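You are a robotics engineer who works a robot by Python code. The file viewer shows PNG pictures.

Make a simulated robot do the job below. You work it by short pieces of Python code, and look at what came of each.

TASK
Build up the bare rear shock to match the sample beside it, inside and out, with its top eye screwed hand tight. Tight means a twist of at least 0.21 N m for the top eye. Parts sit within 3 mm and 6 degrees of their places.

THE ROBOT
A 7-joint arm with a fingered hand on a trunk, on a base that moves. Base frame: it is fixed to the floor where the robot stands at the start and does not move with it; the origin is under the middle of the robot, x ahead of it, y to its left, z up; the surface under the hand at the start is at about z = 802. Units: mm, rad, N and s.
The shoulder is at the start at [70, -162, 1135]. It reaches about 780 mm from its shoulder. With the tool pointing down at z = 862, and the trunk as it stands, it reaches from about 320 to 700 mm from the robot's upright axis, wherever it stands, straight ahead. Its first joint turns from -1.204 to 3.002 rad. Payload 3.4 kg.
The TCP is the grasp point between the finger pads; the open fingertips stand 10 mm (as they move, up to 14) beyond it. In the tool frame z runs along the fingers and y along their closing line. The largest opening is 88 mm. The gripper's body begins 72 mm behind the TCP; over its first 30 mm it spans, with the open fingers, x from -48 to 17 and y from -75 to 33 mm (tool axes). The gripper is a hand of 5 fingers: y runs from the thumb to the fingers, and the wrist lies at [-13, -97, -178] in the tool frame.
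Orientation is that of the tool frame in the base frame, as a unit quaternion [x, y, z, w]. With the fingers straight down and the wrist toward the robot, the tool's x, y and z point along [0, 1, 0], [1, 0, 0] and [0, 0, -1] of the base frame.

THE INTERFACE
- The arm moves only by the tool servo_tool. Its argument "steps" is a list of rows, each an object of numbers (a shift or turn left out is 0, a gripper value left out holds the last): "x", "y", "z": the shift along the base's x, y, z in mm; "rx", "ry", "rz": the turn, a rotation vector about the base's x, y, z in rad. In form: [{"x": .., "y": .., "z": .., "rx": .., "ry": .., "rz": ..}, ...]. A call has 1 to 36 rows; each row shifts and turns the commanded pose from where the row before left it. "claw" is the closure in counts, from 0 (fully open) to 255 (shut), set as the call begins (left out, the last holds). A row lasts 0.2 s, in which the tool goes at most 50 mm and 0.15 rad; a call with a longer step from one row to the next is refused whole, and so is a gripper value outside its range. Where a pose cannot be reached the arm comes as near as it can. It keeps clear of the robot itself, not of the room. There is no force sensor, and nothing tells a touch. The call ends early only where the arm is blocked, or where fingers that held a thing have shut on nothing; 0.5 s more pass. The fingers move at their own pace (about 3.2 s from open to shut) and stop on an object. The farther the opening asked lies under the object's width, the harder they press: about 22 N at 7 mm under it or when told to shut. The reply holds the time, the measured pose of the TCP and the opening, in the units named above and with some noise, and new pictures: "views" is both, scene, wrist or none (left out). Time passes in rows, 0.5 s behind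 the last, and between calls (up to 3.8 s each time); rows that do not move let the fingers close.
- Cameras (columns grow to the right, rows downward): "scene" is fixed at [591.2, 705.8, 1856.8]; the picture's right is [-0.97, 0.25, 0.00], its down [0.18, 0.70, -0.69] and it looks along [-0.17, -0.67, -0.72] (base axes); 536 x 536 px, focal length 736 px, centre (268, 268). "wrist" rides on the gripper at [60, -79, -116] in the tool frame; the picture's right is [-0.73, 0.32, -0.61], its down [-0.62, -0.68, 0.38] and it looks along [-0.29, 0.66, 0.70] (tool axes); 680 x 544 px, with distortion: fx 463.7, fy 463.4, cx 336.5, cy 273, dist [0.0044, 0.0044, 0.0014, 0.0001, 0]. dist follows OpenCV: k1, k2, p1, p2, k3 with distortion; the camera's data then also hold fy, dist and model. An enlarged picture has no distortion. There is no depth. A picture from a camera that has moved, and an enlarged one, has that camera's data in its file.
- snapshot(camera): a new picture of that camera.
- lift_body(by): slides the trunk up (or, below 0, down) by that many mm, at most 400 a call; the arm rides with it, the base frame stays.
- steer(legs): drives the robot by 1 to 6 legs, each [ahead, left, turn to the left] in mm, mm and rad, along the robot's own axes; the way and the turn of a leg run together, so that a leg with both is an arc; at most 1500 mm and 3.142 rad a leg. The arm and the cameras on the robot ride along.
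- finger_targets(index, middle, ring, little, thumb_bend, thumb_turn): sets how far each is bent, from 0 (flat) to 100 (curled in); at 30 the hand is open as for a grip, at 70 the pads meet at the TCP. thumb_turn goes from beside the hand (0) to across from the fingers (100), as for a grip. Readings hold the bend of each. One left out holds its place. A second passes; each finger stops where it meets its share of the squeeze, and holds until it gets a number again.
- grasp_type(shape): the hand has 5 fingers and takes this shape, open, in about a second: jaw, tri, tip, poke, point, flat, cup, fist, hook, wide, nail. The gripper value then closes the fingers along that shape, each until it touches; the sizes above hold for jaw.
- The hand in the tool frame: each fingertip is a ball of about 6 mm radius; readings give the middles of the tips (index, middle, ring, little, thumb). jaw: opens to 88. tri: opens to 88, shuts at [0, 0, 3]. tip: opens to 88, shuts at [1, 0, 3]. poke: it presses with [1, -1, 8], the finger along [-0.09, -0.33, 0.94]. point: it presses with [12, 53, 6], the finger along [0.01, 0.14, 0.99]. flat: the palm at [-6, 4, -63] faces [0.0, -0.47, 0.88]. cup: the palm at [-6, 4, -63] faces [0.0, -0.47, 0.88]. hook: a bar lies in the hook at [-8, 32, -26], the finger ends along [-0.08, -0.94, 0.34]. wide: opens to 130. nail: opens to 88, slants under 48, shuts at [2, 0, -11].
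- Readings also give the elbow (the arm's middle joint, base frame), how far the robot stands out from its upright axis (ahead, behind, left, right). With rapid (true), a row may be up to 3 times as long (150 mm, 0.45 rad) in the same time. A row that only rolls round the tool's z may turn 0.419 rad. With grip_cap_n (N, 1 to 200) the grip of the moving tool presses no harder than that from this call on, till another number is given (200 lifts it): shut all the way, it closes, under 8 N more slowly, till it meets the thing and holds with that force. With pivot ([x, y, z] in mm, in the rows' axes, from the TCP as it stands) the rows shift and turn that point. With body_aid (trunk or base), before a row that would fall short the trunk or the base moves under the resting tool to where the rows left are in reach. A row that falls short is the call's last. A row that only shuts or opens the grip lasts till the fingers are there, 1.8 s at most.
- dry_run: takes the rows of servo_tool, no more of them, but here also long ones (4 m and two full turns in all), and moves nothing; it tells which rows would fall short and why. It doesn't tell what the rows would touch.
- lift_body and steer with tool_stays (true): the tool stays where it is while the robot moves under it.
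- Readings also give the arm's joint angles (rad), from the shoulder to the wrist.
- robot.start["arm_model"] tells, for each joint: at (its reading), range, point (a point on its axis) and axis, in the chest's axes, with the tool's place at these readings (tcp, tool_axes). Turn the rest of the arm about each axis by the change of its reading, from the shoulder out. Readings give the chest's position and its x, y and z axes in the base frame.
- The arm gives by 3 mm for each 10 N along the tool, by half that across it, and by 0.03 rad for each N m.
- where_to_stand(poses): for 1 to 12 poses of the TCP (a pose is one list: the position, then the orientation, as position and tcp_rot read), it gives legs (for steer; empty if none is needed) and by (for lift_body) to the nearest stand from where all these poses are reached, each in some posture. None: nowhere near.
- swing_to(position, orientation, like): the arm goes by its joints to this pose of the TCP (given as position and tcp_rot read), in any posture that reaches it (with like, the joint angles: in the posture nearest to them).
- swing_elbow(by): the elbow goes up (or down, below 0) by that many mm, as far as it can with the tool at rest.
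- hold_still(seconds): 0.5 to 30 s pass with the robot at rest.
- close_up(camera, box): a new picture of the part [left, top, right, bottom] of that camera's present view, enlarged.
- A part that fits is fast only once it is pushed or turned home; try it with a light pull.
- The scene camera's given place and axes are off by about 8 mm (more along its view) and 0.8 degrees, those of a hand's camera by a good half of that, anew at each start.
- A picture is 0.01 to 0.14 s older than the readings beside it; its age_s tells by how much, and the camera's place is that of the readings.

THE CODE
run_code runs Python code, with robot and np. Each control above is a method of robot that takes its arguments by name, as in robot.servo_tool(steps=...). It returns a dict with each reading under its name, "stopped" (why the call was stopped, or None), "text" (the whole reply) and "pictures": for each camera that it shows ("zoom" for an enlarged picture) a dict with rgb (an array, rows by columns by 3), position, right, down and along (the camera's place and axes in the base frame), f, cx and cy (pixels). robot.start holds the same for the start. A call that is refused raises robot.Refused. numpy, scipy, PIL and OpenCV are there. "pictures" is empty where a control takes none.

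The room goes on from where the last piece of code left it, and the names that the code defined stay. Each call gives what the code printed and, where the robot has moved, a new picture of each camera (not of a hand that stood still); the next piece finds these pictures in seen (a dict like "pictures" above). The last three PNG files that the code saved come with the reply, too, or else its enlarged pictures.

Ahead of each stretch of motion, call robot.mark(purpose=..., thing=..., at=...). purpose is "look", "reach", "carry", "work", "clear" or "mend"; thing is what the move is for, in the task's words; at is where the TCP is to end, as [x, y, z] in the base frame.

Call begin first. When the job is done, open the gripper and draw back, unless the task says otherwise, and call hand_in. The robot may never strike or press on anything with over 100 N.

Request:
begin()

```text
The code runs in /workdir/runs/start0.
clock: 0.0
position: [438.7, -325.8, 1223.2]
tcp_rot: [0.707, 0.707, 0.001, -0.001]
finger_gap: 87.6
shape: jaw
bend: [30.0, 30.0, 30.0, 30.0, 30.0, 97.0]
fingertips: [[4.8, 48.9, 1.9], [-9.0, 50.6, 3.6], [-22.8, 50.2, 0.4], [-35.9, 48.6, -16.0], [-0.1, -50.0, 0.4]]
joint angles: [-0.04, 2.18, 0.45, 1.707, -1.131, 1.213, -2.749]
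elbow: [103.7, -406.9, 1320.3]
trunk travel left (down, up): [-622.0, 318.0]
robot x, y, heading: [-3.6, -3.0, -0.003]
stands out: [504.0, 261.0, 261.0, 485.0]
chest position: [0.3, -2.7, 1135.3]
chest axes: [[1.0, 0.0, -0.0001], [0.0, 1.0, 0.0022], [0.0001, -0.0022, 1.0]]
at 0 s; pictures: scene, wrist
```

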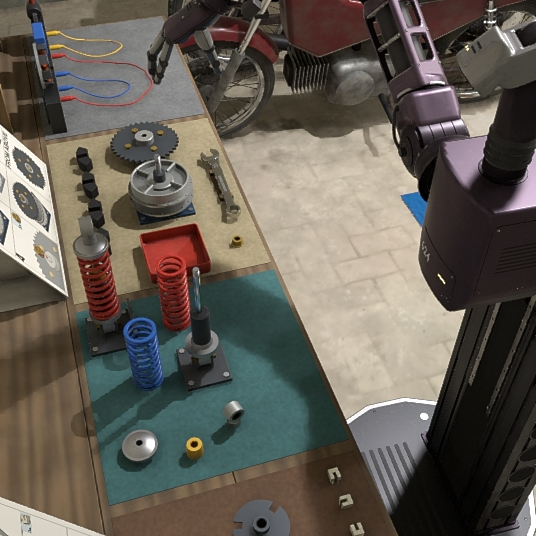

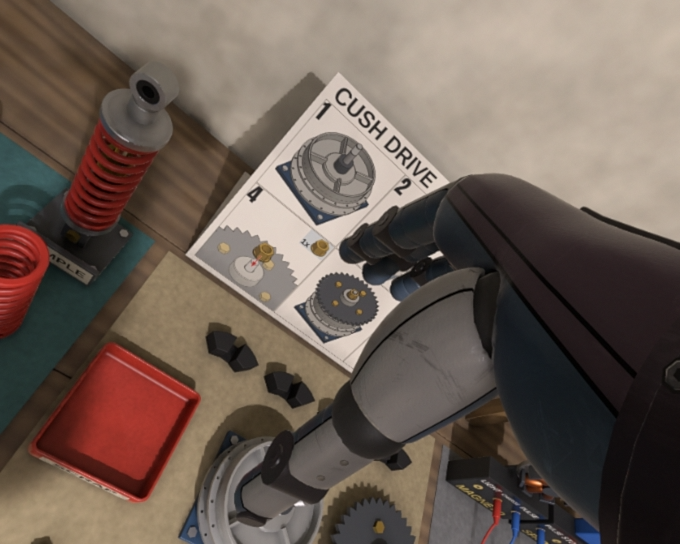

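```python
from PIL import Image
import json
print({k:v for k,v in robot.start.items() if k not in('pictures',)})
for k,p in robot.start['pictures'].items():
    print(k,{a:b for a,b in p.items() if a!='rgb'})
z1=robot.close_up(camera='scene',box=[60,200,260,400])
z2=robot.close_up(camera='scene',box=[110,360,260,510])
z3=robot.close_up(camera='wrist',box=[0,40,250,300])
for z in (z1,z2,z3):
    print(z.keys(), {a:(b if a!='rgb' else b.shape) for a,b in z['pictures']['zoom'].items()})
```

```text
{'stopped': None, 'text': 'clock: 0.0\nposition: [438.7, -325.8, 1223.2]\ntcp_rot: [0.707, 0.707, 0.001, -0.001]\nfinger_gap: 87.6\nshape: jaw\nbend: [30.0, 30.0, 30.0, 30.0, 30.0, 97.0]\nfingertips: [[4.8, 48.9, 1.9], [-9.0, 50.6, 3.6], [-22.8, 50.2, 0.4], [-35.9, 48.6, -16.0], [-0.1, -50.0, 0.4]]\njoint angles: [-0.04, 2.18, 0.45, 1.707, -1.131, 1.213, -2.749]\nelbow: [103.7, -406.9, 1320.3]\ntrunk travel left (down, up): [-622.0, 318.0]\nrobot x, y, heading: [-3.6, -3.0, -0.003]\nstands out: [504.0, 261.0, 261.0, 485.0]\nchest position: [0.3, -2.7, 1135.3]\nchest axes: [[1.0, 0.0, -0.0001], [0.0, 1.0, 0.0022], [0.0001, -0.0022, 1.0]]', 'clock': 0.0, 'position': [438.7, -325.8, 1223.2], 'tcp_rot': [0.707, 0.707, 0.001, -0.001], 'finger_gap': 87.6, 'shape': 'jaw', 'bend': [30.0, 30.0, 30.0, 30.0, 30.0, 97.0], 'fingertips': [[4.8, 48.9, 1.9], [-9.0, 50.6, 3.6], [-22.8, 50.2, 0.4], [-35.9, 48.6, -16.0], [-0.1, -50.0, 0.4]], 'joint angles': [-0.04, 2.18, 0.45, 1.707, -1.131, 1.213, -2.749], 'elbow': [103.7, -406.9, 1320.3], 'trunk travel left (down, up)': [-622.0, 318.0], 'robot x, y, heading': [-3.6, -3.0, -0.003], 'stands out': [504.0, 261.0, 261.0, 485.0], 'chest position': [0.3, -2.7, 1135.3], 'chest axes': [[1.0, 0.0, -0.0001], [0.0, 1.0, 0.0022], [0.0001, -0.0022, 1.0]], 'arm_model':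 {'at': [-0.04014, 2.18061, 0.45099, 1.70728, -1.13062, 1.21231, -2.74924], 'range': [[-1.15192, 2.96706], [-0.40143, 2.56563], [-2.56563, 2.56563], [0.03491, 2.51327], [-2.86234, 2.86234], [-1.41372, 1.41372], [-3.00197, 3.00197]], 'point': [[69.8, -92.7, 0.2], [69.8, -159.2, 0.4], [72.0, -235.1, 53.6], [103.0, -405.0, 186.8], [182.5, -397.1, 224.3], [342.6, -333.3, 266.8], [375.7, -333.4, 222.9]], 'axis': [[0.0, -1.0, 0.0022], [-0.9992, 0.0001, 0.04], [0.0229, -0.8186, 0.574], [-0.406, 0.517, 0.7535], [0.902, 0.3593, 0.2395], [-0.3059, 0.9232, -0.2328], [0.6018, -0.0019, -0.7986]], 'slides': [False, False, False, False, False, False, False], 'tcp': [439.5, -321.2, 88.9], 'tool_axes': [[-0.0007, 1.0, -0.0029], [1.0, 0.0007, 0.0], [0.0, -0.0029, -1.0]]}}
scene {'position': array([ 591.2,  705.8, 1856.8]), 'right': array([-0.9679,  0.2512,  0.    ]), 'down': array([ 0.1807,  0.6964, -0.6945]), 'along': array([-0.1744, -0.6723, -0.7195]), 'f': 736.3, 'cx': 268.0, 'cy': 268.0, 'age_s': 0.025}
wrist {'position': array([ 361. , -267.1, 1339.6]), 'right': array([ 0.3225, -0.7265,  0.6068]), 'down': array([-0.6812, -0.6232, -0.3842]), 'along': array([ 0.6572, -0.2895, -0.6959]), 'f': 463.7, 'cx': 336.5, 'cy': 273.0, 'fy': 463.4, 'dist': array([0.0044, 0.0044, 0.0014, 0.0001, 0.    ]), 'model': 'radial', 'age_s': 0.028}
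dict_keys(['stopped', 'text', '2.68 times; it has an f, cx and cy of its own', 'pictures']) {'position': array([ 591.2,  705.8, 1856.8]), 'right': array([-0.9679,  0.2512,  0.    ]), 'down': array([ 0.1807,  0.6964, -0.6945]), 'along': array([-0.1744, -0.6723, -0.7195]), 'f': 1973.3, 'cx': 557.4, 'cy': 182.2, 'age_s': 0.025, 'rgb': (536, 536, 3)}
dict_keys(['stopped', 'text', '3.57 times; it has an f, cx and cy of its own', 'pictures']) {'position': array([ 591.2,  705.8, 1856.8]), 'right': array([-0.9679,  0.2512,  0.    ]), 'down': array([ 0.1807,  0.6964, -0.6945]), 'along': array([-0.1744, -0.6723, -0.7195]), 'f': 2631.1, 'cx': 564.6, 'cy': -328.7, 'age_s': 0.025, 'rgb': (536, 536, 3)}
dict_keys(['stopped', 'text', '2.09 times; it has an f, cx and cy of its own', 'pictures']) {'position': array([ 361. , -267.1, 1339.6]), 'right': array([ 0.3225, -0.7265,  0.6068]), 'down': array([-0.6812, -0.6232, -0.3842]), 'along': array([ 0.6572, -0.2895, -0.6959]), 'f': 971.2, 'cx': 720.4, 'cy': 488.6, 'age_s': 0.028, 'rgb': (545, 680, 3)}
at 0 s; pictures: 002_zoom.png, 003_zoom.png, 004_zoom.png
```

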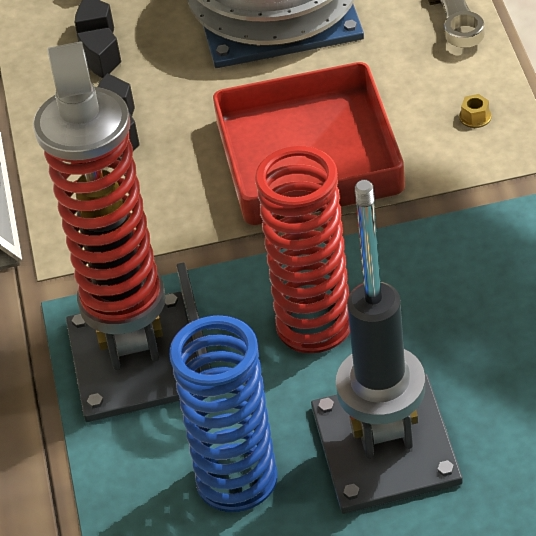

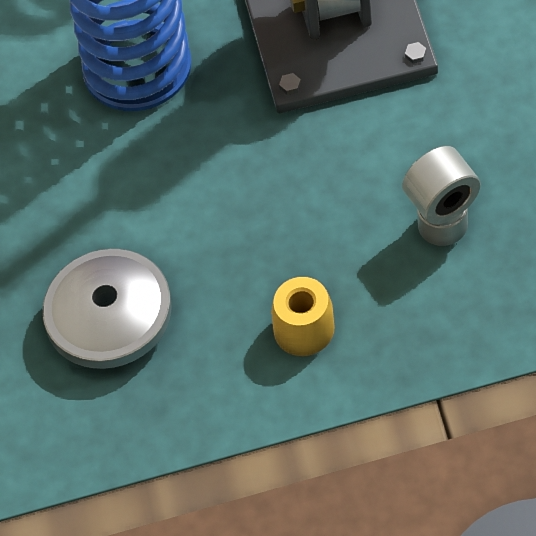

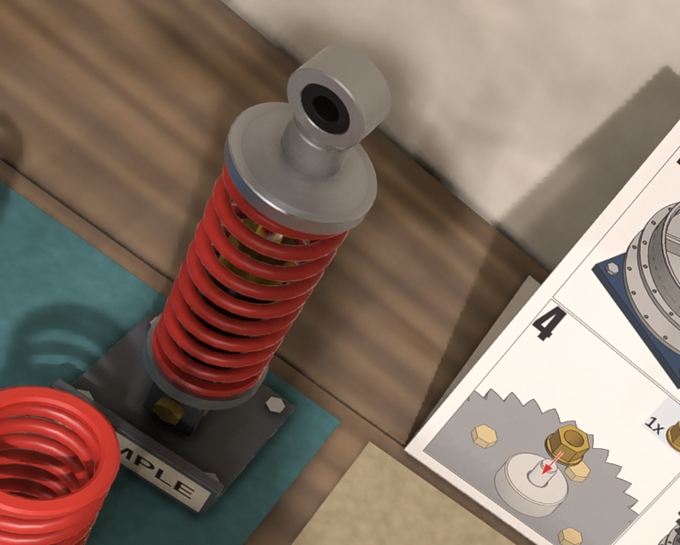

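```python
import cv2
def zoom(cam,box):
    return robot.close_up(camera=cam,box=box)['pictures']['zoom']
Z={}
Z['cap']=zoom('scene',[110,416,170,476])
Z['bump']=zoom('scene',[164,418,224,478])
Z['eye']=zoom('scene',[204,382,264,442])
Z['samp']=zoom('scene',[55,205,145,295])
Z['samp2']=zoom('scene',[60,270,150,360])
Z['rod']=zoom('scene',[155,255,245,345])
Z['base']=zoom('scene',[160,305,250,395])
Z['red']=zoom('scene',[130,250,220,340])
Image.fromarray(np.hstack([Z[k]['rgb'] for k in('cap','bump','eye')])).save('a.png')
Image.fromarray(np.hstack([Z[k]['rgb'] for k in('samp','samp2')])).save('b.png')
Image.fromarray(np.hstack([Z[k]['rgb'] for k in('rod','base','red')])).save('c.png')
for k in Z: print(k,Z[k]['f'],Z[k]['cx'],Z[k]['cy'])
```

```text
cap 6577.8 1411.5 -1322.1
bump 6577.8 929.1 -1340.0
eye 6577.8 571.7 -1018.4
samp 4385.2 1268.5 375.2
samp2 4385.2 1238.8 -11.9
rod 4385.2 673.0 77.4
base 4385.2 643.2 -220.4
red 4385.2 821.9 107.2
at 0 s; pictures: a.png, b.png, c.png
```

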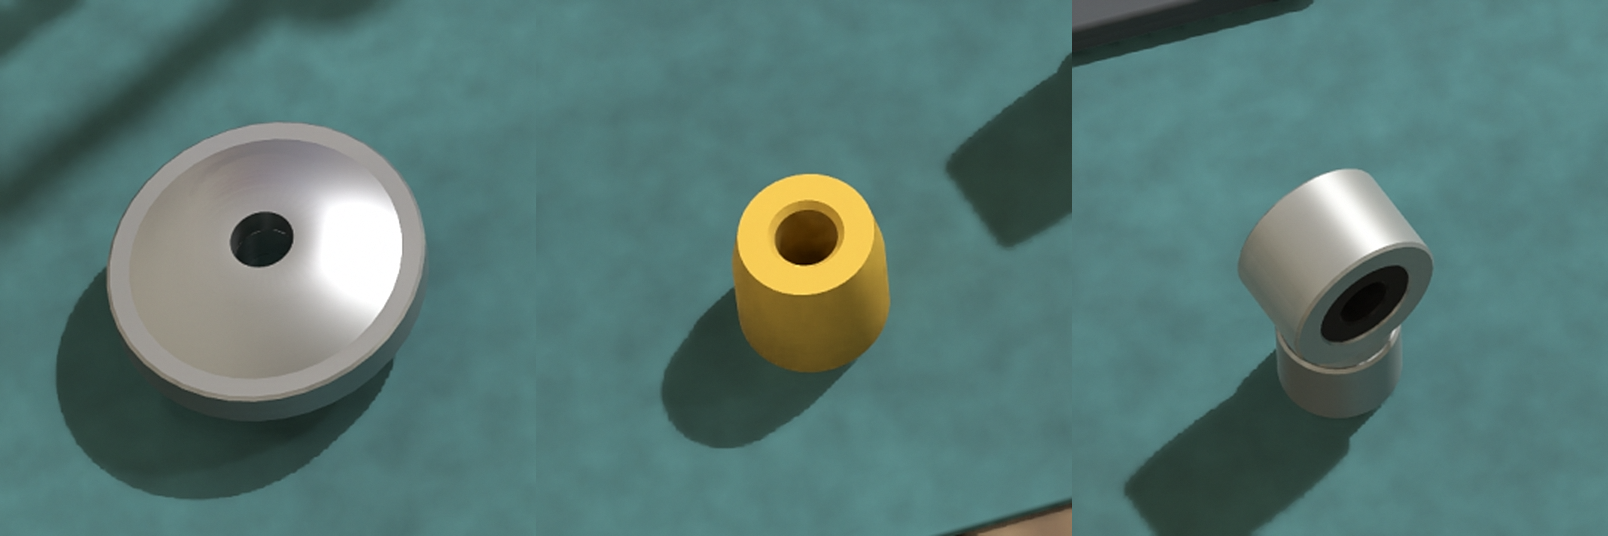

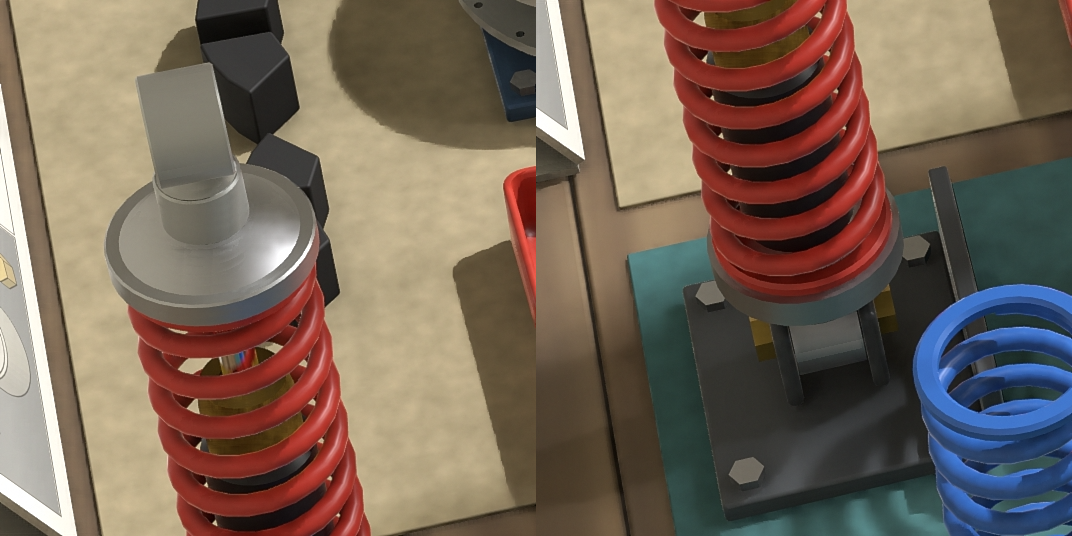

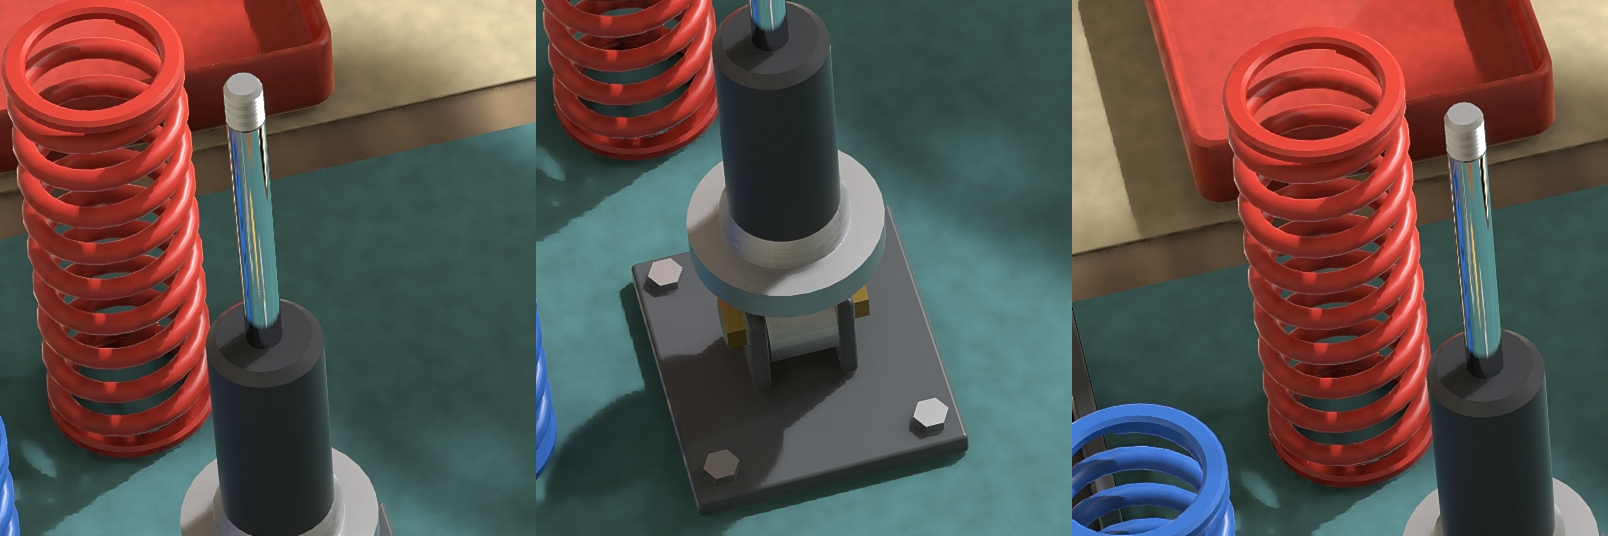

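```python
from scipy.spatial.transform import Rotation as R
S0=robot.start['pictures']['scene']; W0=robot.start['pictures']['wrist']
def ray(p,u,v):
    if 'dist' in p and p['dist'] is not None:
        K=np.array([[p['f'],0,p['cx']],[0,p.get('fy',p['f']),p['cy']],[0,0,1]])
        x,y=cv2.undistortPoints(np.array([[[u,v]]],float),K,np.array(p['dist']))[0,0]
    else:
        x=(u-p['cx'])/p['f']; y=(v-p['cy'])/p['f']
    d=p['right']*x+p['down']*y+p['along']
    return np.array(p['position']),d/np.linalg.norm(d)
def onz(p,u,v,z):
    o,d=ray(p,u,v); return o+d*(z-o[2])/d[2]
def proj(p,X):
    X=np.atleast_2d(X)-p['position']
    x=X@p['right'];y=X@p['down'];z=X@p['along']
    return np.stack([p['cx']+p['f']*x/z,p['cy']+p.get('fy',p['f'])*y/z],-1)
np.set_printoptions(precision=3,suppress=True,linewidth=160)
print('cap',onz(Z['cap'],266,260,818))
print('bump',onz(Z['bump'],813-536,308,802))
print('eye',onz(Z['eye'],1340-1072,368,802))
print('red',onz(Z['red'],1350-1072,425,802))
print('plate',[onz(Z['base'],u-536,v,808) for u,v in((633,265),(701,503),(967,435))])
Z['wsamp']=zoom('wrist',[55,120,175,216])
Z['wtop']=zoom('wrist',[80,55,200,151])
Z['hand']=zoom('scene',[135,0,225,90])
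Image.fromarray(np.hstack([Z[k]['rgb'] for k in('wsamp','wtop')])).save('a.png')
Image.fromarray(Z['hand']['rgb']).save('b.png')
```

```text
cap [635.279  63.044 818.   ]
bump [552.038  88.707 802.   ]
eye [479.583  51.492 802.   ]
red [ 534.674 -188.905  802.   ]
plate [array([ 546.632, -119.285,  808.   ]), array([542.105, -29.573, 808.   ]), array([463.101, -33.538, 808.   ])]
at 0 s; pictures: a.png, b.png
```

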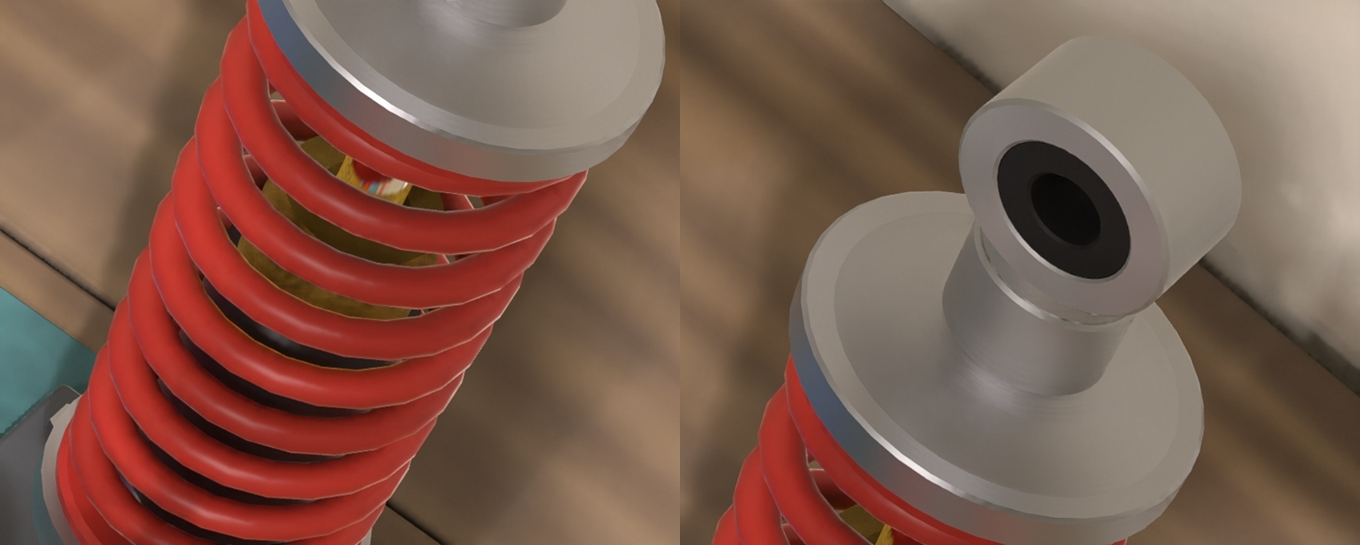

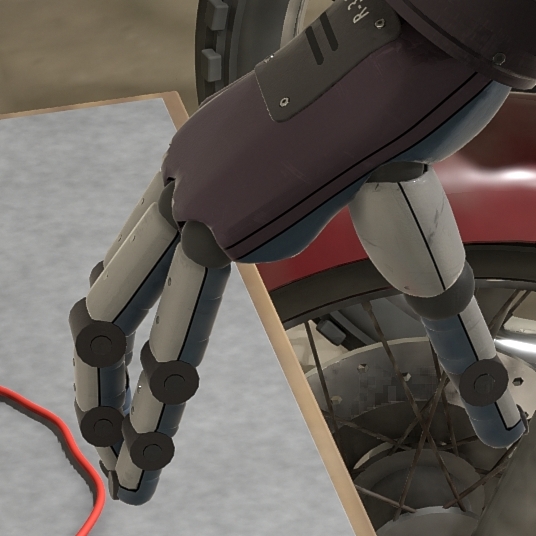

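```python
import time,pickle
def mosaic(cam,s=3,region=None):
    # undistorted, s times enlarged mosaic
    W,H=(536,536) if cam=='scene' else (680,544)
    base=S0 if cam=='scene' else W0
    f=base['f']*s; cx=base['cx']*s; cy=base['cy']*s
    out=np.zeros((H*s,W*s,3),np.uint8)
    w,h=W/s,H/s
    x0,y0,x1,y1=region or (0,0,W,H)
    nx=int(np.ceil((x1-x0-w)/(w*0.95)-1e-6))+1; ny=int(np.ceil((y1-y0-h)/(h*0.95)-1e-6))+1
    ps=[]
    for yy in np.linspace(y0,max(y0,y1-h),max(ny,1)):
        for xx in np.linspace(x0,max(x0,x1-w),max(nx,1)):
            p=zoom(cam,[int(xx),int(yy),min(W,int(xx+w)),min(H,int(yy+h))]); ps.append(p)
            k=f/p['f']
            M=np.array([[k,0,cx-k*p['cx']+0.5*k-0.5],[0,k,cy-k*p['cy']+0.5*k-0.5]])
            im=cv2.warpAffine(p['rgb'],M,(W*s,H*s),flags=cv2.INTER_CUBIC)
            m=cv2.warpAffine(np.ones(p['rgb'].shape[:2],np.uint8),M,(W*s,H*s),flags=cv2.INTER_NEAREST)
            m=cv2.erode(m,np.ones((5,5),np.uint8))>0
            out[m]=im[m]
    d={k:np.mean([p[k] for p in ps],0) for k in('position','right','down','along')}
    d.update(f=f,cx=cx,cy=cy,rgb=out,sd=np.std([p['position'] for p in ps],0),n=len(ps))
    return d
t=time.time()
MS0=mosaic('scene',4,(0,0,400,536)); print(time.time()-t,MS0['n'])
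MW0=mosaic('wrist',3); print(time.time()-t,MW0['n'],MW0['sd'])
Image.fromarray(MS0['rgb'][400:1500,:1200]).save('a.png')
Image.fromarray(MW0['rgb'][100:,:1400]).save('b.png')
r=robot.snapshot(camera='wrist'); print(r['text']); print({a:b for a,b in r['pictures']['wrist'].items() if a!='rgb'})
```

```text
11.874810218811035 20
26.25637435913086 16 [0. 0. 0.]
taken
{'position': array([ 361. , -267.1, 1339.6]), 'right': array([ 0.323, -0.727,  0.607]), 'down': array([-0.681, -0.623, -0.384]), 'along': array([ 0.657, -0.289, -0.696]), 'f': 463.7, 'cx': 336.5, 'cy': 273.0, 'fy': 463.4, 'dist': array([0.004, 0.004, 0.001, 0.   , 0.   ]), 'model': 'radial', 'age_s': 0.028}
at 0 s; pictures: a.png, b.png
```

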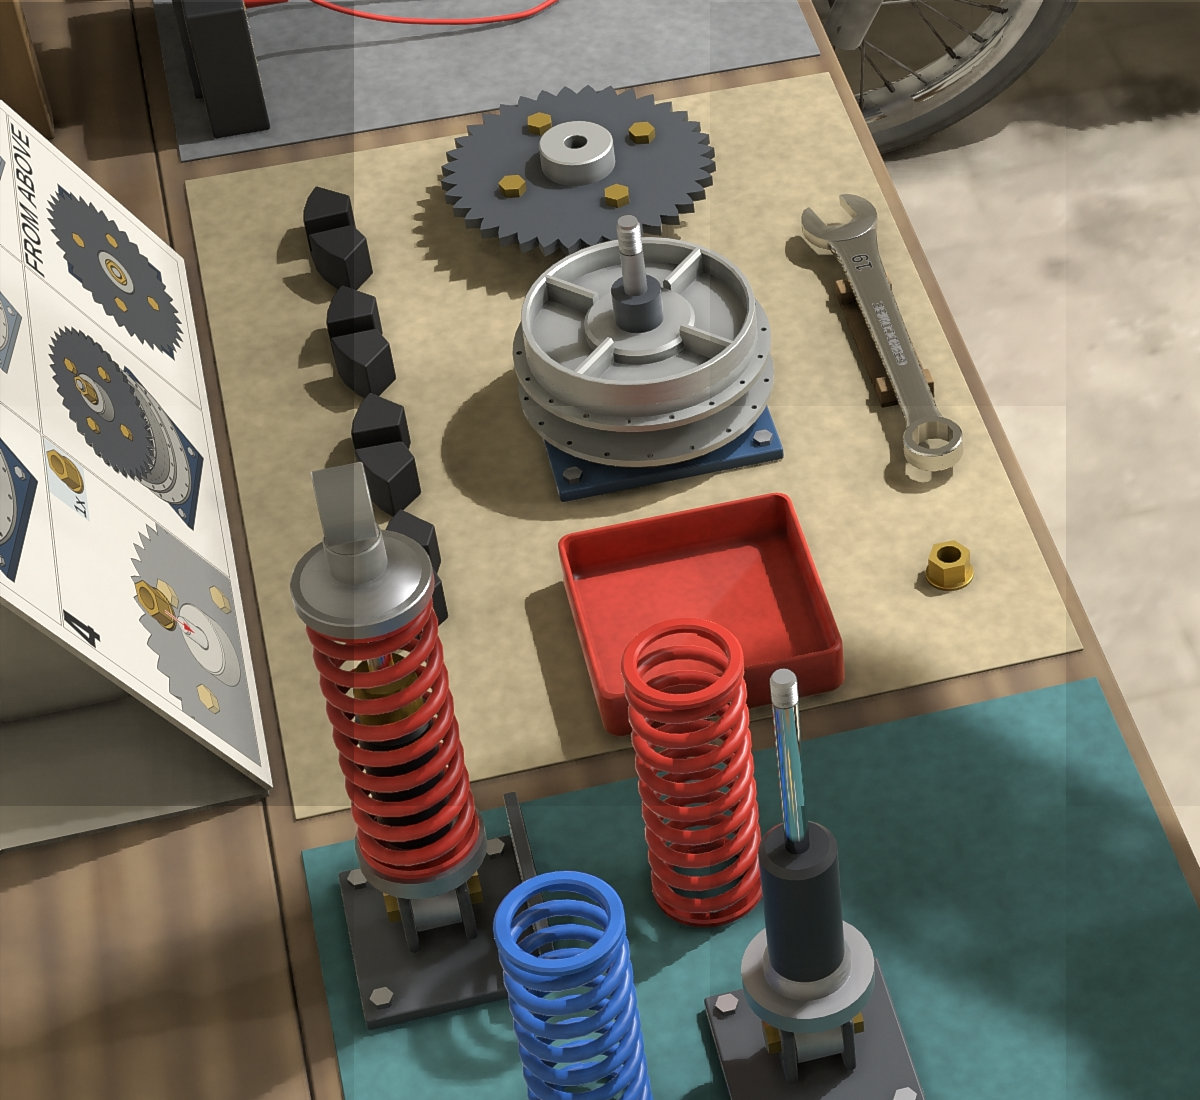

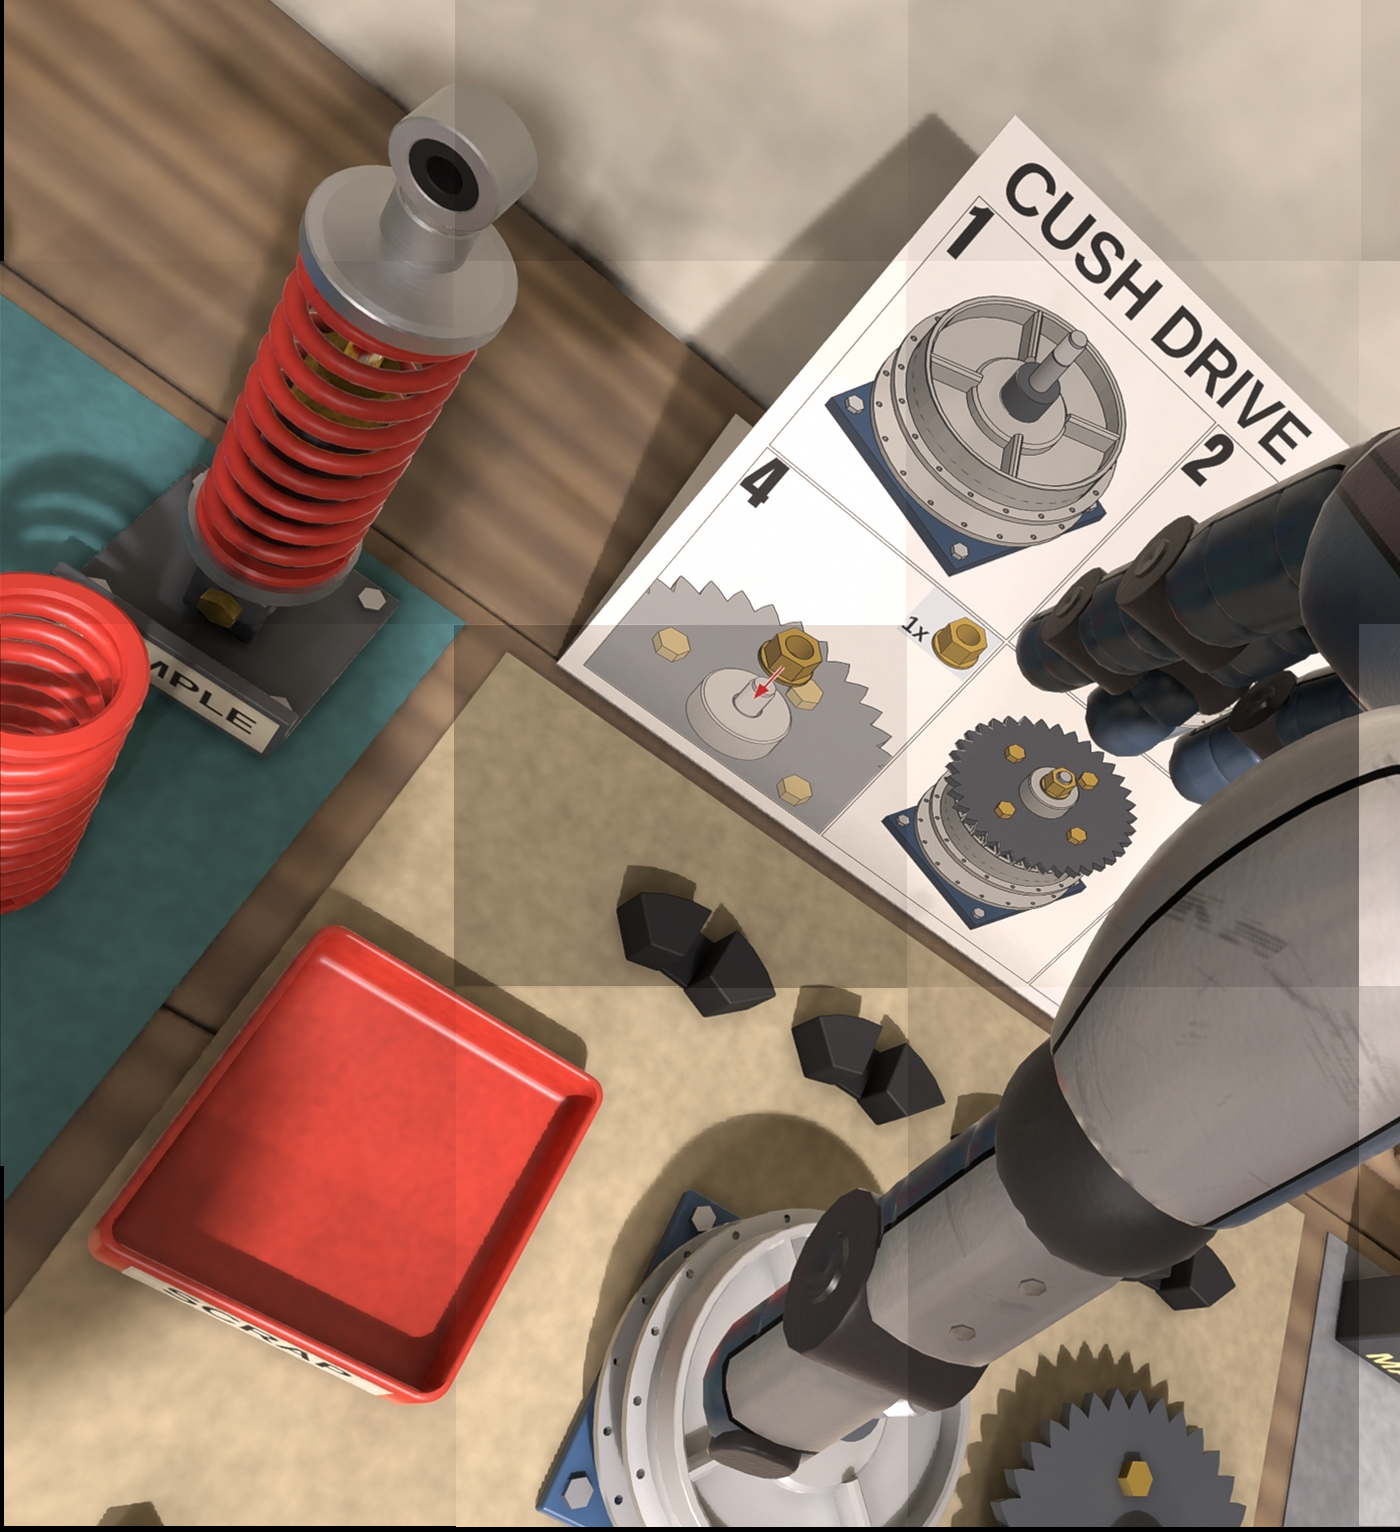

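```python
def crops(items,h=30,s=4,cols=6,fn='a.png'):
    ims=[]
    for name,p,(u,v) in items:
        M=np.array([[s,0,-(u-0.5)*s+h*s-0.5],[0,s,-(v-0.5)*s+h*s-0.5]],float)
        im=cv2.warpAffine(p['rgb'],M,(2*h*s,2*h*s),flags=cv2.INTER_CUBIC)
        c=h*s
        for a,b in(((c-25,c),(c-6,c)),((c+6,c),(c+25,c)),((c,c-25),(c,c-6)),((c,c+6),(c,c+25))): cv2.line(im,a,b,(0,255,0),1)
        cv2.putText(im,name,(3,14),0,0.5,(255,0,255),1)
        ims.append(im)
    while len(ims)%cols: ims.append(np.zeros_like(ims[0]))
    Image.fromarray(np.vstack([np.hstack(ims[i:i+cols]) for i in range(0,len(ims),cols)])).save(fn)
def tri(rays):
    A=np.zeros((3,3));b=np.zeros(3)
    for o,d in rays:
        P=np.eye(3)-np.outer(d,d);A+=P;b+=P@o
    X=np.linalg.solve(A,b)
    return X,[round(float(np.linalg.norm(np.cross(X-o,d))),2) for o,d in rays]
obsS={'g1':(302,1252),'t1':(296,1218),'t2':(186,581),'gr':(181,559),'sb1':(358,1277),'bb1':(572,873),'bb2':(763,836),'st':(512,582),'sh':(271,1186)}
obsW0={'g1':(464,724),'t1':(507,753),'t2':(1305,1315),'gr':(1329,1333),'sb1':(372,698),'bb1':(705,1317),'bb2':(579,1590),'st':(1138,1577),'sh':(557,762)}
crops([(k,MS0,v) for k,v in obsS.items()]+[(k,MW0,v) for k,v in obsW0.items()])
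for k in obsS: print(k,tri([ray(MS0,*obsS[k]),ray(MW0,*obsW0[k])]))
def T(r): return np.array(r['position']),R.from_quat(r['tcp_rot']).as_matrix()
p0,R0=T(robot.start)
tips=np.array(robot.start['fingertips'])@R0.T+p0
print(proj(Z['hand'],tips)); print(proj(MW0,tips))
def drawballs(p,X,r=6,im=None):
    im=p['rgb'].copy() if im is None else im
    for x in X:
        u,v=proj(p,x)[0]; rr=p['f']*r/((x-p['position'])@p['along'])
        cv2.circle(im,(int(u*16-8),int(v*16-8)),int(rr*16),(0,255,0),1,cv2.LINE_AA,4)
    return im
Image.fromarray(drawballs(Z['hand'],tips)).save('b.png')
Image.fromarray(drawballs(MW0,tips)[500:,600:1600]).save('c.png')
```

```text
g1 (array([ 708.866, -247.714,  805.152]), [7.39, 7.39])
t1 (array([ 709.919, -268.768,  806.041]), [7.46, 7.46])
t2 (array([ 736.969, -784.639,  804.776]), [9.6, 9.6])
gr (array([ 738.433, -806.243,  804.454]), [10.57, 10.57])
sb1 (array([ 683.966, -215.413,  817.565]), [6.89, 6.89])
bb1 (array([ 551.372, -460.529,  821.8  ]), [7.0, 7.0])
bb2 (array([ 450.648, -461.708,  826.142]), [5.78, 5.78])
st (array([ 551.556, -678.687,  848.052]), [8.92, 8.92])
sh (array([ 719.156, -287.256,  810.72 ]), [7.83, 7.83])
[[198.975 495.92 ]
 [185.075 475.312]
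 [177.284 437.964]
 [169.385 358.047]
 [558.377 431.414]]
[[1072.533  763.645]
 [1141.024  825.68 ]
 [1226.975  882.041]
 [1383.665  908.17 ]
 [ 779.969 1567.025]]
at 0 s; pictures: a.png, b.png, c.png
```

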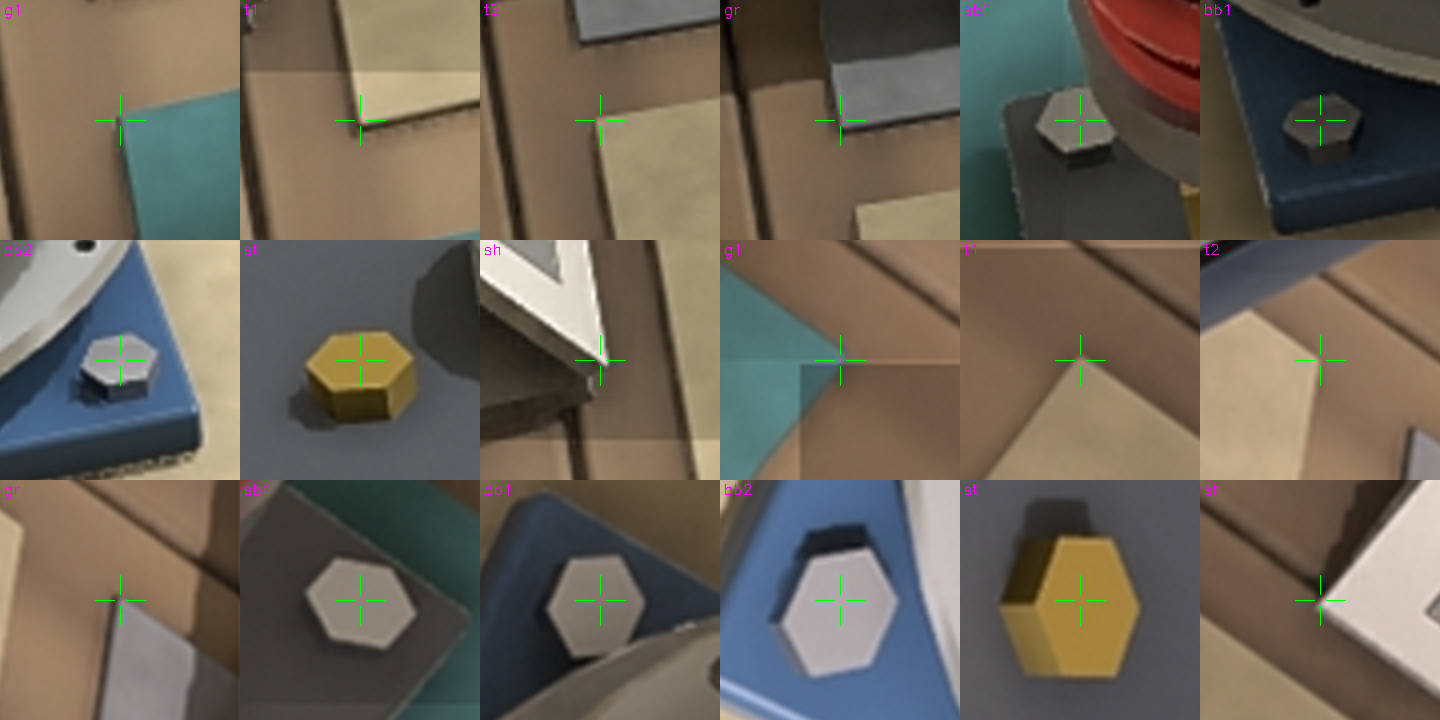

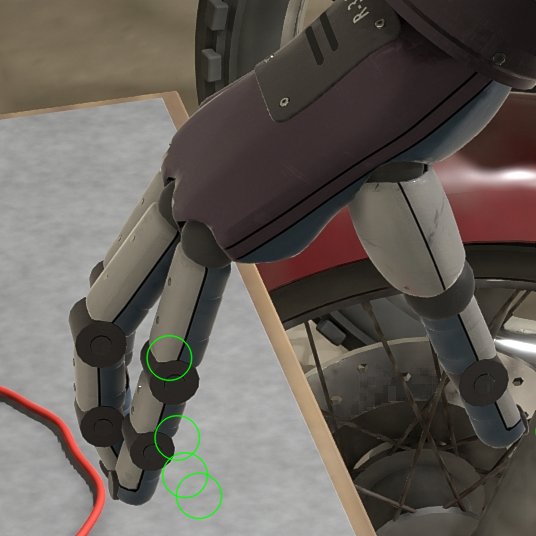

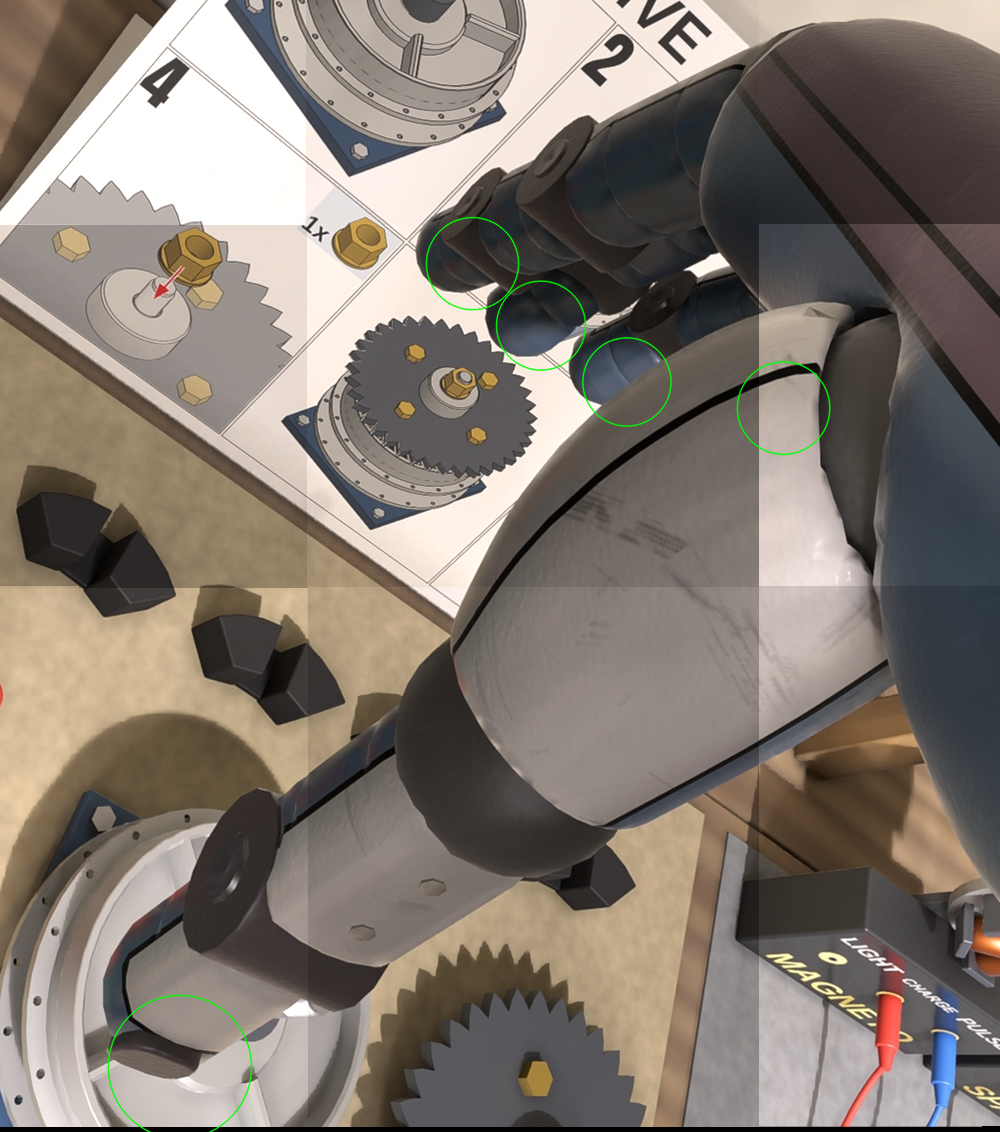

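```python
from scipy.optimize import least_squares
obsS.update(g1=(302.8,1251.3),t1=(296,1219),gr=(181.5,561),sb1=(357,1277.5),bb1=(572.4,873.5),bb2=(762.8,836.3),st=(511.8,582.2),sh=(272.8,1187))
obsW0.update(g1=(465,723.5),t1=(507,752),t2=(1304.5,1314.7),sb1=(372,698.7),bb1=(704,1318.3),bb2=(579.4,1592.2),st=(1140,1578.5),sh=(556.5,763))
MW0['tool']=(p0,R0)
CAL=np.zeros(12)
def cor(p,c=None,extra=None):
    c=CAL if c is None else c
    q=dict(p)
    if 'tool' in p:
        pt,Rt=p['tool']; dR=R.from_rotvec(Rt@c[9:12]).as_matrix(); q['position']=p['position']+Rt@c[6:9]
        if extra is None: extra=p.get('extra')
        if extra is not None:
            E=R.from_rotvec(extra[3:]).as_matrix(); dR=E@dR; q['position']=pt+E@(q['position']-pt)+extra[:3]
    else:
        dR=R.from_rotvec(c[3:6]).as_matrix(); q['position']=p['position']+c[:3]
    for k in('right','down','along'): q[k]=dR@p[k]
    return q
OBS=[(k,MS0,v,1.0) for k,v in obsS.items()]+[(k,MW0,v,1.0) for k,v in obsW0.items()]
KNOWN=[(Z['hand'],tips[0],(135,483),5),(Z['hand'],tips[4],(500,424),6),
       (MW0,tips[0],(1063,747),8),(MW0,tips[1],(1131,811),8),(MW0,tips[2],(1213,864),8),(MW0,tips[4],(775,1508),20)]
MAT=['g1','t1','t2','gr']
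WV=[MW0]
def BA(verbose=True):
    global CAL,PTS,ZM
    names=sorted({o[0] for o in OBS})
    X0=[tri([ray(cor(p),*uv) for n,p,uv,s in OBS if n==k])[0] for k in names]
    nw=len(WV)
    def unpack(x): return x[:12],x[12],x[13:13+6*nw].reshape(-1,6),dict(zip(names,x[13+6*nw:].reshape(-1,3)))
    def res(x):
        c,zm,ex,P=unpack(x); cache={}
        def C(p):
            if id(p) not in cache:
                e=[ex[i] for i,w in enumerate(WV) if 'tool' in p and w['tool'] is p['tool']]
                cache[id(p)]=cor(p,c,e[0] if e else np.zeros(6))
            return cache[id(p)]
        r=[(proj(C(p),P[n])[0]-uv)/s for n,p,uv,s in OBS]
        r+=[(proj(cor(p,c,np.zeros(6)),X)[0]-uv)/s for p,X,uv,s in KNOWN]
        r+=[c[:3]/8,c[3:6]/0.012,c[6:9]/4,c[9:12]/0.007,[(zm-802)/4],[(P[k][2]-zm)/0.3 for k in MAT if k in P]]
        r+=[(ex[:,:3]/0.4).ravel(),(ex[:,3:]/0.0015).ravel()]
        return np.concatenate(r)
    s=least_squares(res,np.concatenate([CAL,[802],np.zeros(6*nw),np.ravel(X0)]),x_scale='jac')
    CAL,ZM,ex,PTS=unpack(s.x)
    for w,e in zip(WV,ex): w['extra']=e
    sd=np.sqrt(np.diag(np.linalg.inv(s.jac.T@s.jac)))
    if verbose:
        print('scene',CAL[:3],CAL[3:6]*1e3,'sd',sd[:3],sd[3:6]*1e3);print('wrist',CAL[6:9],CAL[9:]*1e3,'sd',sd[6:9],sd[9:12]*1e3);print('zm',ZM,sd[12],'cost',s.cost);print(ex*[1,1,1,1e3,1e3,1e3])
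        for i,k in enumerate(names): print(k,PTS[k],sd[13+6*nw+3*i:][:3],[np.round(s.fun[2*j:2*j+2],1).tolist() for j,o in enumerate(OBS) if o[0]==k])
        print('known',s.fun[2*len(OBS):2*len(OBS)+2*len(KNOWN)])
BA()
print('cap',onz(cor(Z['cap']),266,260,ZM+16))
print('bump',onz(cor(Z['bump']),813-536,308,ZM))
print('eye',onz(cor(Z['eye']),1340-1072,368,ZM))
print('red',onz(cor(Z['red']),1350-1072,425,ZM))
print('plate',[onz(cor(Z['base']),u-536,v,ZM+8) for u,v in((633,265),(701,503),(967,435))])
```

```text
scene [-10.786  -4.365  -2.067] [ 5.086  4.678 -1.639] sd [5.77  5.363 4.621] [2.627 5.693 4.759]
wrist [ 2.009 -5.189 -5.163] [ 5.767 -8.813  5.986] sd [1.125 1.574 1.649] [5.184 4.138 4.945]
zm 802.0425106388442 2.89205685403984 cost 7.329180124124724
[[-0.114 -0.002  0.053 -0.401  0.201 -0.301]]
bb1 [ 539.21  -465.389  814.035] [2.514 2.726 2.821] [[-0.2, -0.1], [-0.2, 0.1]]
bb2 [ 437.933 -469.825  814.064] [2.371 2.661 3.018] [[-1.0, -0.3], [-0.5, 0.3]]
g1 [ 696.884 -249.655  802.039] [3.054 2.718 2.897] [[-0.2, -0.2], [-0.2, 0.1]]
gr [ 724.162 -808.844  801.988] [3.731 5.548 2.91 ] [[0.5, -0.2], [0.3, -0.5]]
sb1 [ 672.659 -217.159  813.366] [2.972 2.631 2.881] [[0.2, 0.1], [0.2, -0.1]]
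sh [ 706.769 -289.236  806.463] [3.034 2.763 2.928] [[0.4, 0.3], [0.4, -0.2]]
st [ 539.224 -689.081  839.134] [2.776 4.402 3.058] [[0.2, 0.2], [0.2, -0.1]]
t1 [ 698.369 -270.401  802.067] [3.04  2.733 2.895] [[-0.1, 0.1], [-0.0, 0.1]]
t2 [ 723.061 -787.876  802.076] [3.671 5.371 2.909] [[-0.3, 0.2], [-0.1, 0.3]]
known [ 0.828  0.043  0.336 -0.731  0.074  0.244 -0.219 -0.274 -0.179 -0.096  0.552 -0.441]
cap [618.373  67.303 818.043]
bump [535.519  92.696 802.043]
eye [463.332  55.684 802.043]
red [ 517.86  -182.45   802.043]
plate [array([ 529.973, -111.945,  810.043]), array([525.603, -23.243, 810.043]), array([447.118, -27.294, 810.043])]
at 0 s; pictures: none, as the robot has not moved
```

```python
def onaxis(p,u,v,xy):
    o,d=ray(p,u,v); t=((np.array(xy[:2])-o[:2])@d[:2])/(d[:2]@d[:2]); X=o+t*d
    return X, t*(d@p['along'])/p['f']
b=[onz(cor(Z['base']),u-536,v,813.4) for u,v in((665,272),(721,464),(931,412))]; print(b)
C=(b[0]+b[2])/2; print('C',C)
for n,k,u,v,w in(('rodtop','rod',243,87,39),('thread end','rod',246,118,37),('bodytop','rod',264,335,115),('seat top','base',786-536,220,198)):
    X,s=onaxis(cor(Z[k]),u,v,C); print(n,X,w*s)
B=onz(cor(Z['bump']),813-536,306,ZM); print('bump',B)
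for n,k,u,v,w in(('top','bump',805.5-536,234,137),('chamfer','bump',805.5-536,234,76),('hole','bump',806-536,238,62),('bot','bump',813-536,306,152)):
    X,s=onaxis(cor(Z[k]),u,v,B); print(n,X,w*s)
E=onz(cor(Z['eye']),1340-1072,364,ZM); print('eye',E)
for n,k,u,v,w in(('neck','eye',1340-1072,364,125),('ring c','eye',1336-1072,268,160)):
    X,s=onaxis(cor(Z[k]),u,v,E); print(n,X,w*s)
SP=onz(cor(Z['red']),1350-1072,425,ZM); print('spring',SP)
for n,k,u,v,w in(('top','red',1314-1072,86,180),('topin','red',1314-1072,86,135),('bot','red',1350-1072,425,165)):
    X,s=onaxis(cor(Z[k]),u,v,SP); print(n,X,w*s)
print(tri([ray(cor(Z['red']),1314-1072,86),ray(cor(MW0),30,762)]))
# sample
print('sample eye c',tri([ray(cor(Z['samp']),186,125),ray(cor(MW0),463,260)]))
print('sample cap c',tri([ray(cor(Z['samp']),212,231),ray(cor(MW0),410,347)]))
SA=tri([ray(cor(Z['samp']),212,231),ray(cor(MW0),410,347)])[0]
for n,k,u,v,w in(('cap top','samp',212,231,212),('neck bot','samp',206,213,86),('neck top','samp',199,178,86),('eye w','samp',186,125,78),('seat','samp2',804-536,228,194)):
    X,s=onaxis(cor(Z[k]),u,v,SA); print(n,X,w*s)
CP=onz(cor(Z['cap']),266,260,ZM+14)
for n,k,u,v,w in(('cap top','cap',266,260,317),('hole','cap',262,239,63)):
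    X,s=onaxis(cor(Z[k]),u,v,CP); print(n,X,w*s)
```

```text
[array([ 521.388, -104.403,  813.4  ]), array([517.85 , -32.642, 813.4  ]), array([455.841, -35.391, 813.4  ])]
C [488.614 -69.897 813.4  ]
rodtop [ 487.184  -69.724 1047.259] 9.917548281176312
thread end [ 487.163  -69.722 1035.751] 9.47908294029922
bodytop [487.811 -69.801 950.252] 31.07939717794872
seat top [488.238 -69.852 870.561] 56.106915808910166
bump [535.444  92.303 802.043]
top [535.139  92.326 826.732] 24.10787839400031
chamfer [535.139  92.326 826.732] 13.373713561635208
hole [535.142  92.326 825.376] 10.919363745630044
bot [535.444  92.303 802.043] 27.158486298907075
eye [463.144  54.855 802.043]
neck [463.144  54.855 802.043] 23.055658114934527
ring c [462.984  54.884 834.179] 28.94701253303009
spring [ 517.86  -182.45   802.043]
top [ 515.503 -182.277  953.033] 51.445919056257154
topin [ 515.503 -182.277  953.033] 38.58443929219287
bot [ 517.86  -182.45   802.043] 51.24958570723649
(array([ 515.419, -182.424,  952.83 ]), [0.08, 0.08])
sample eye c (array([ 637.172, -183.154, 1069.029]), [0.55, 0.55])
sample cap c (array([ 636.717, -181.556, 1031.608]), [0.64, 0.64])
cap top [ 637.158 -181.528 1032.237] 56.750741448997324
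neck bot [ 637.605 -181.498 1039.077] 22.92272182735606
neck top [ 637.295 -181.519 1051.863] 22.743002656334042
eye w [ 637.427 -181.51  1071.021] 20.380797905041728
seat [ 638.43  -181.443  875.095] 56.93960128820582
cap top [618.446  66.08  816.043] 56.28168591459865
hole [618.302  66.071 823.13 ] 11.136607283205832
at 0 s; pictures: none, as the robot has not moved
```

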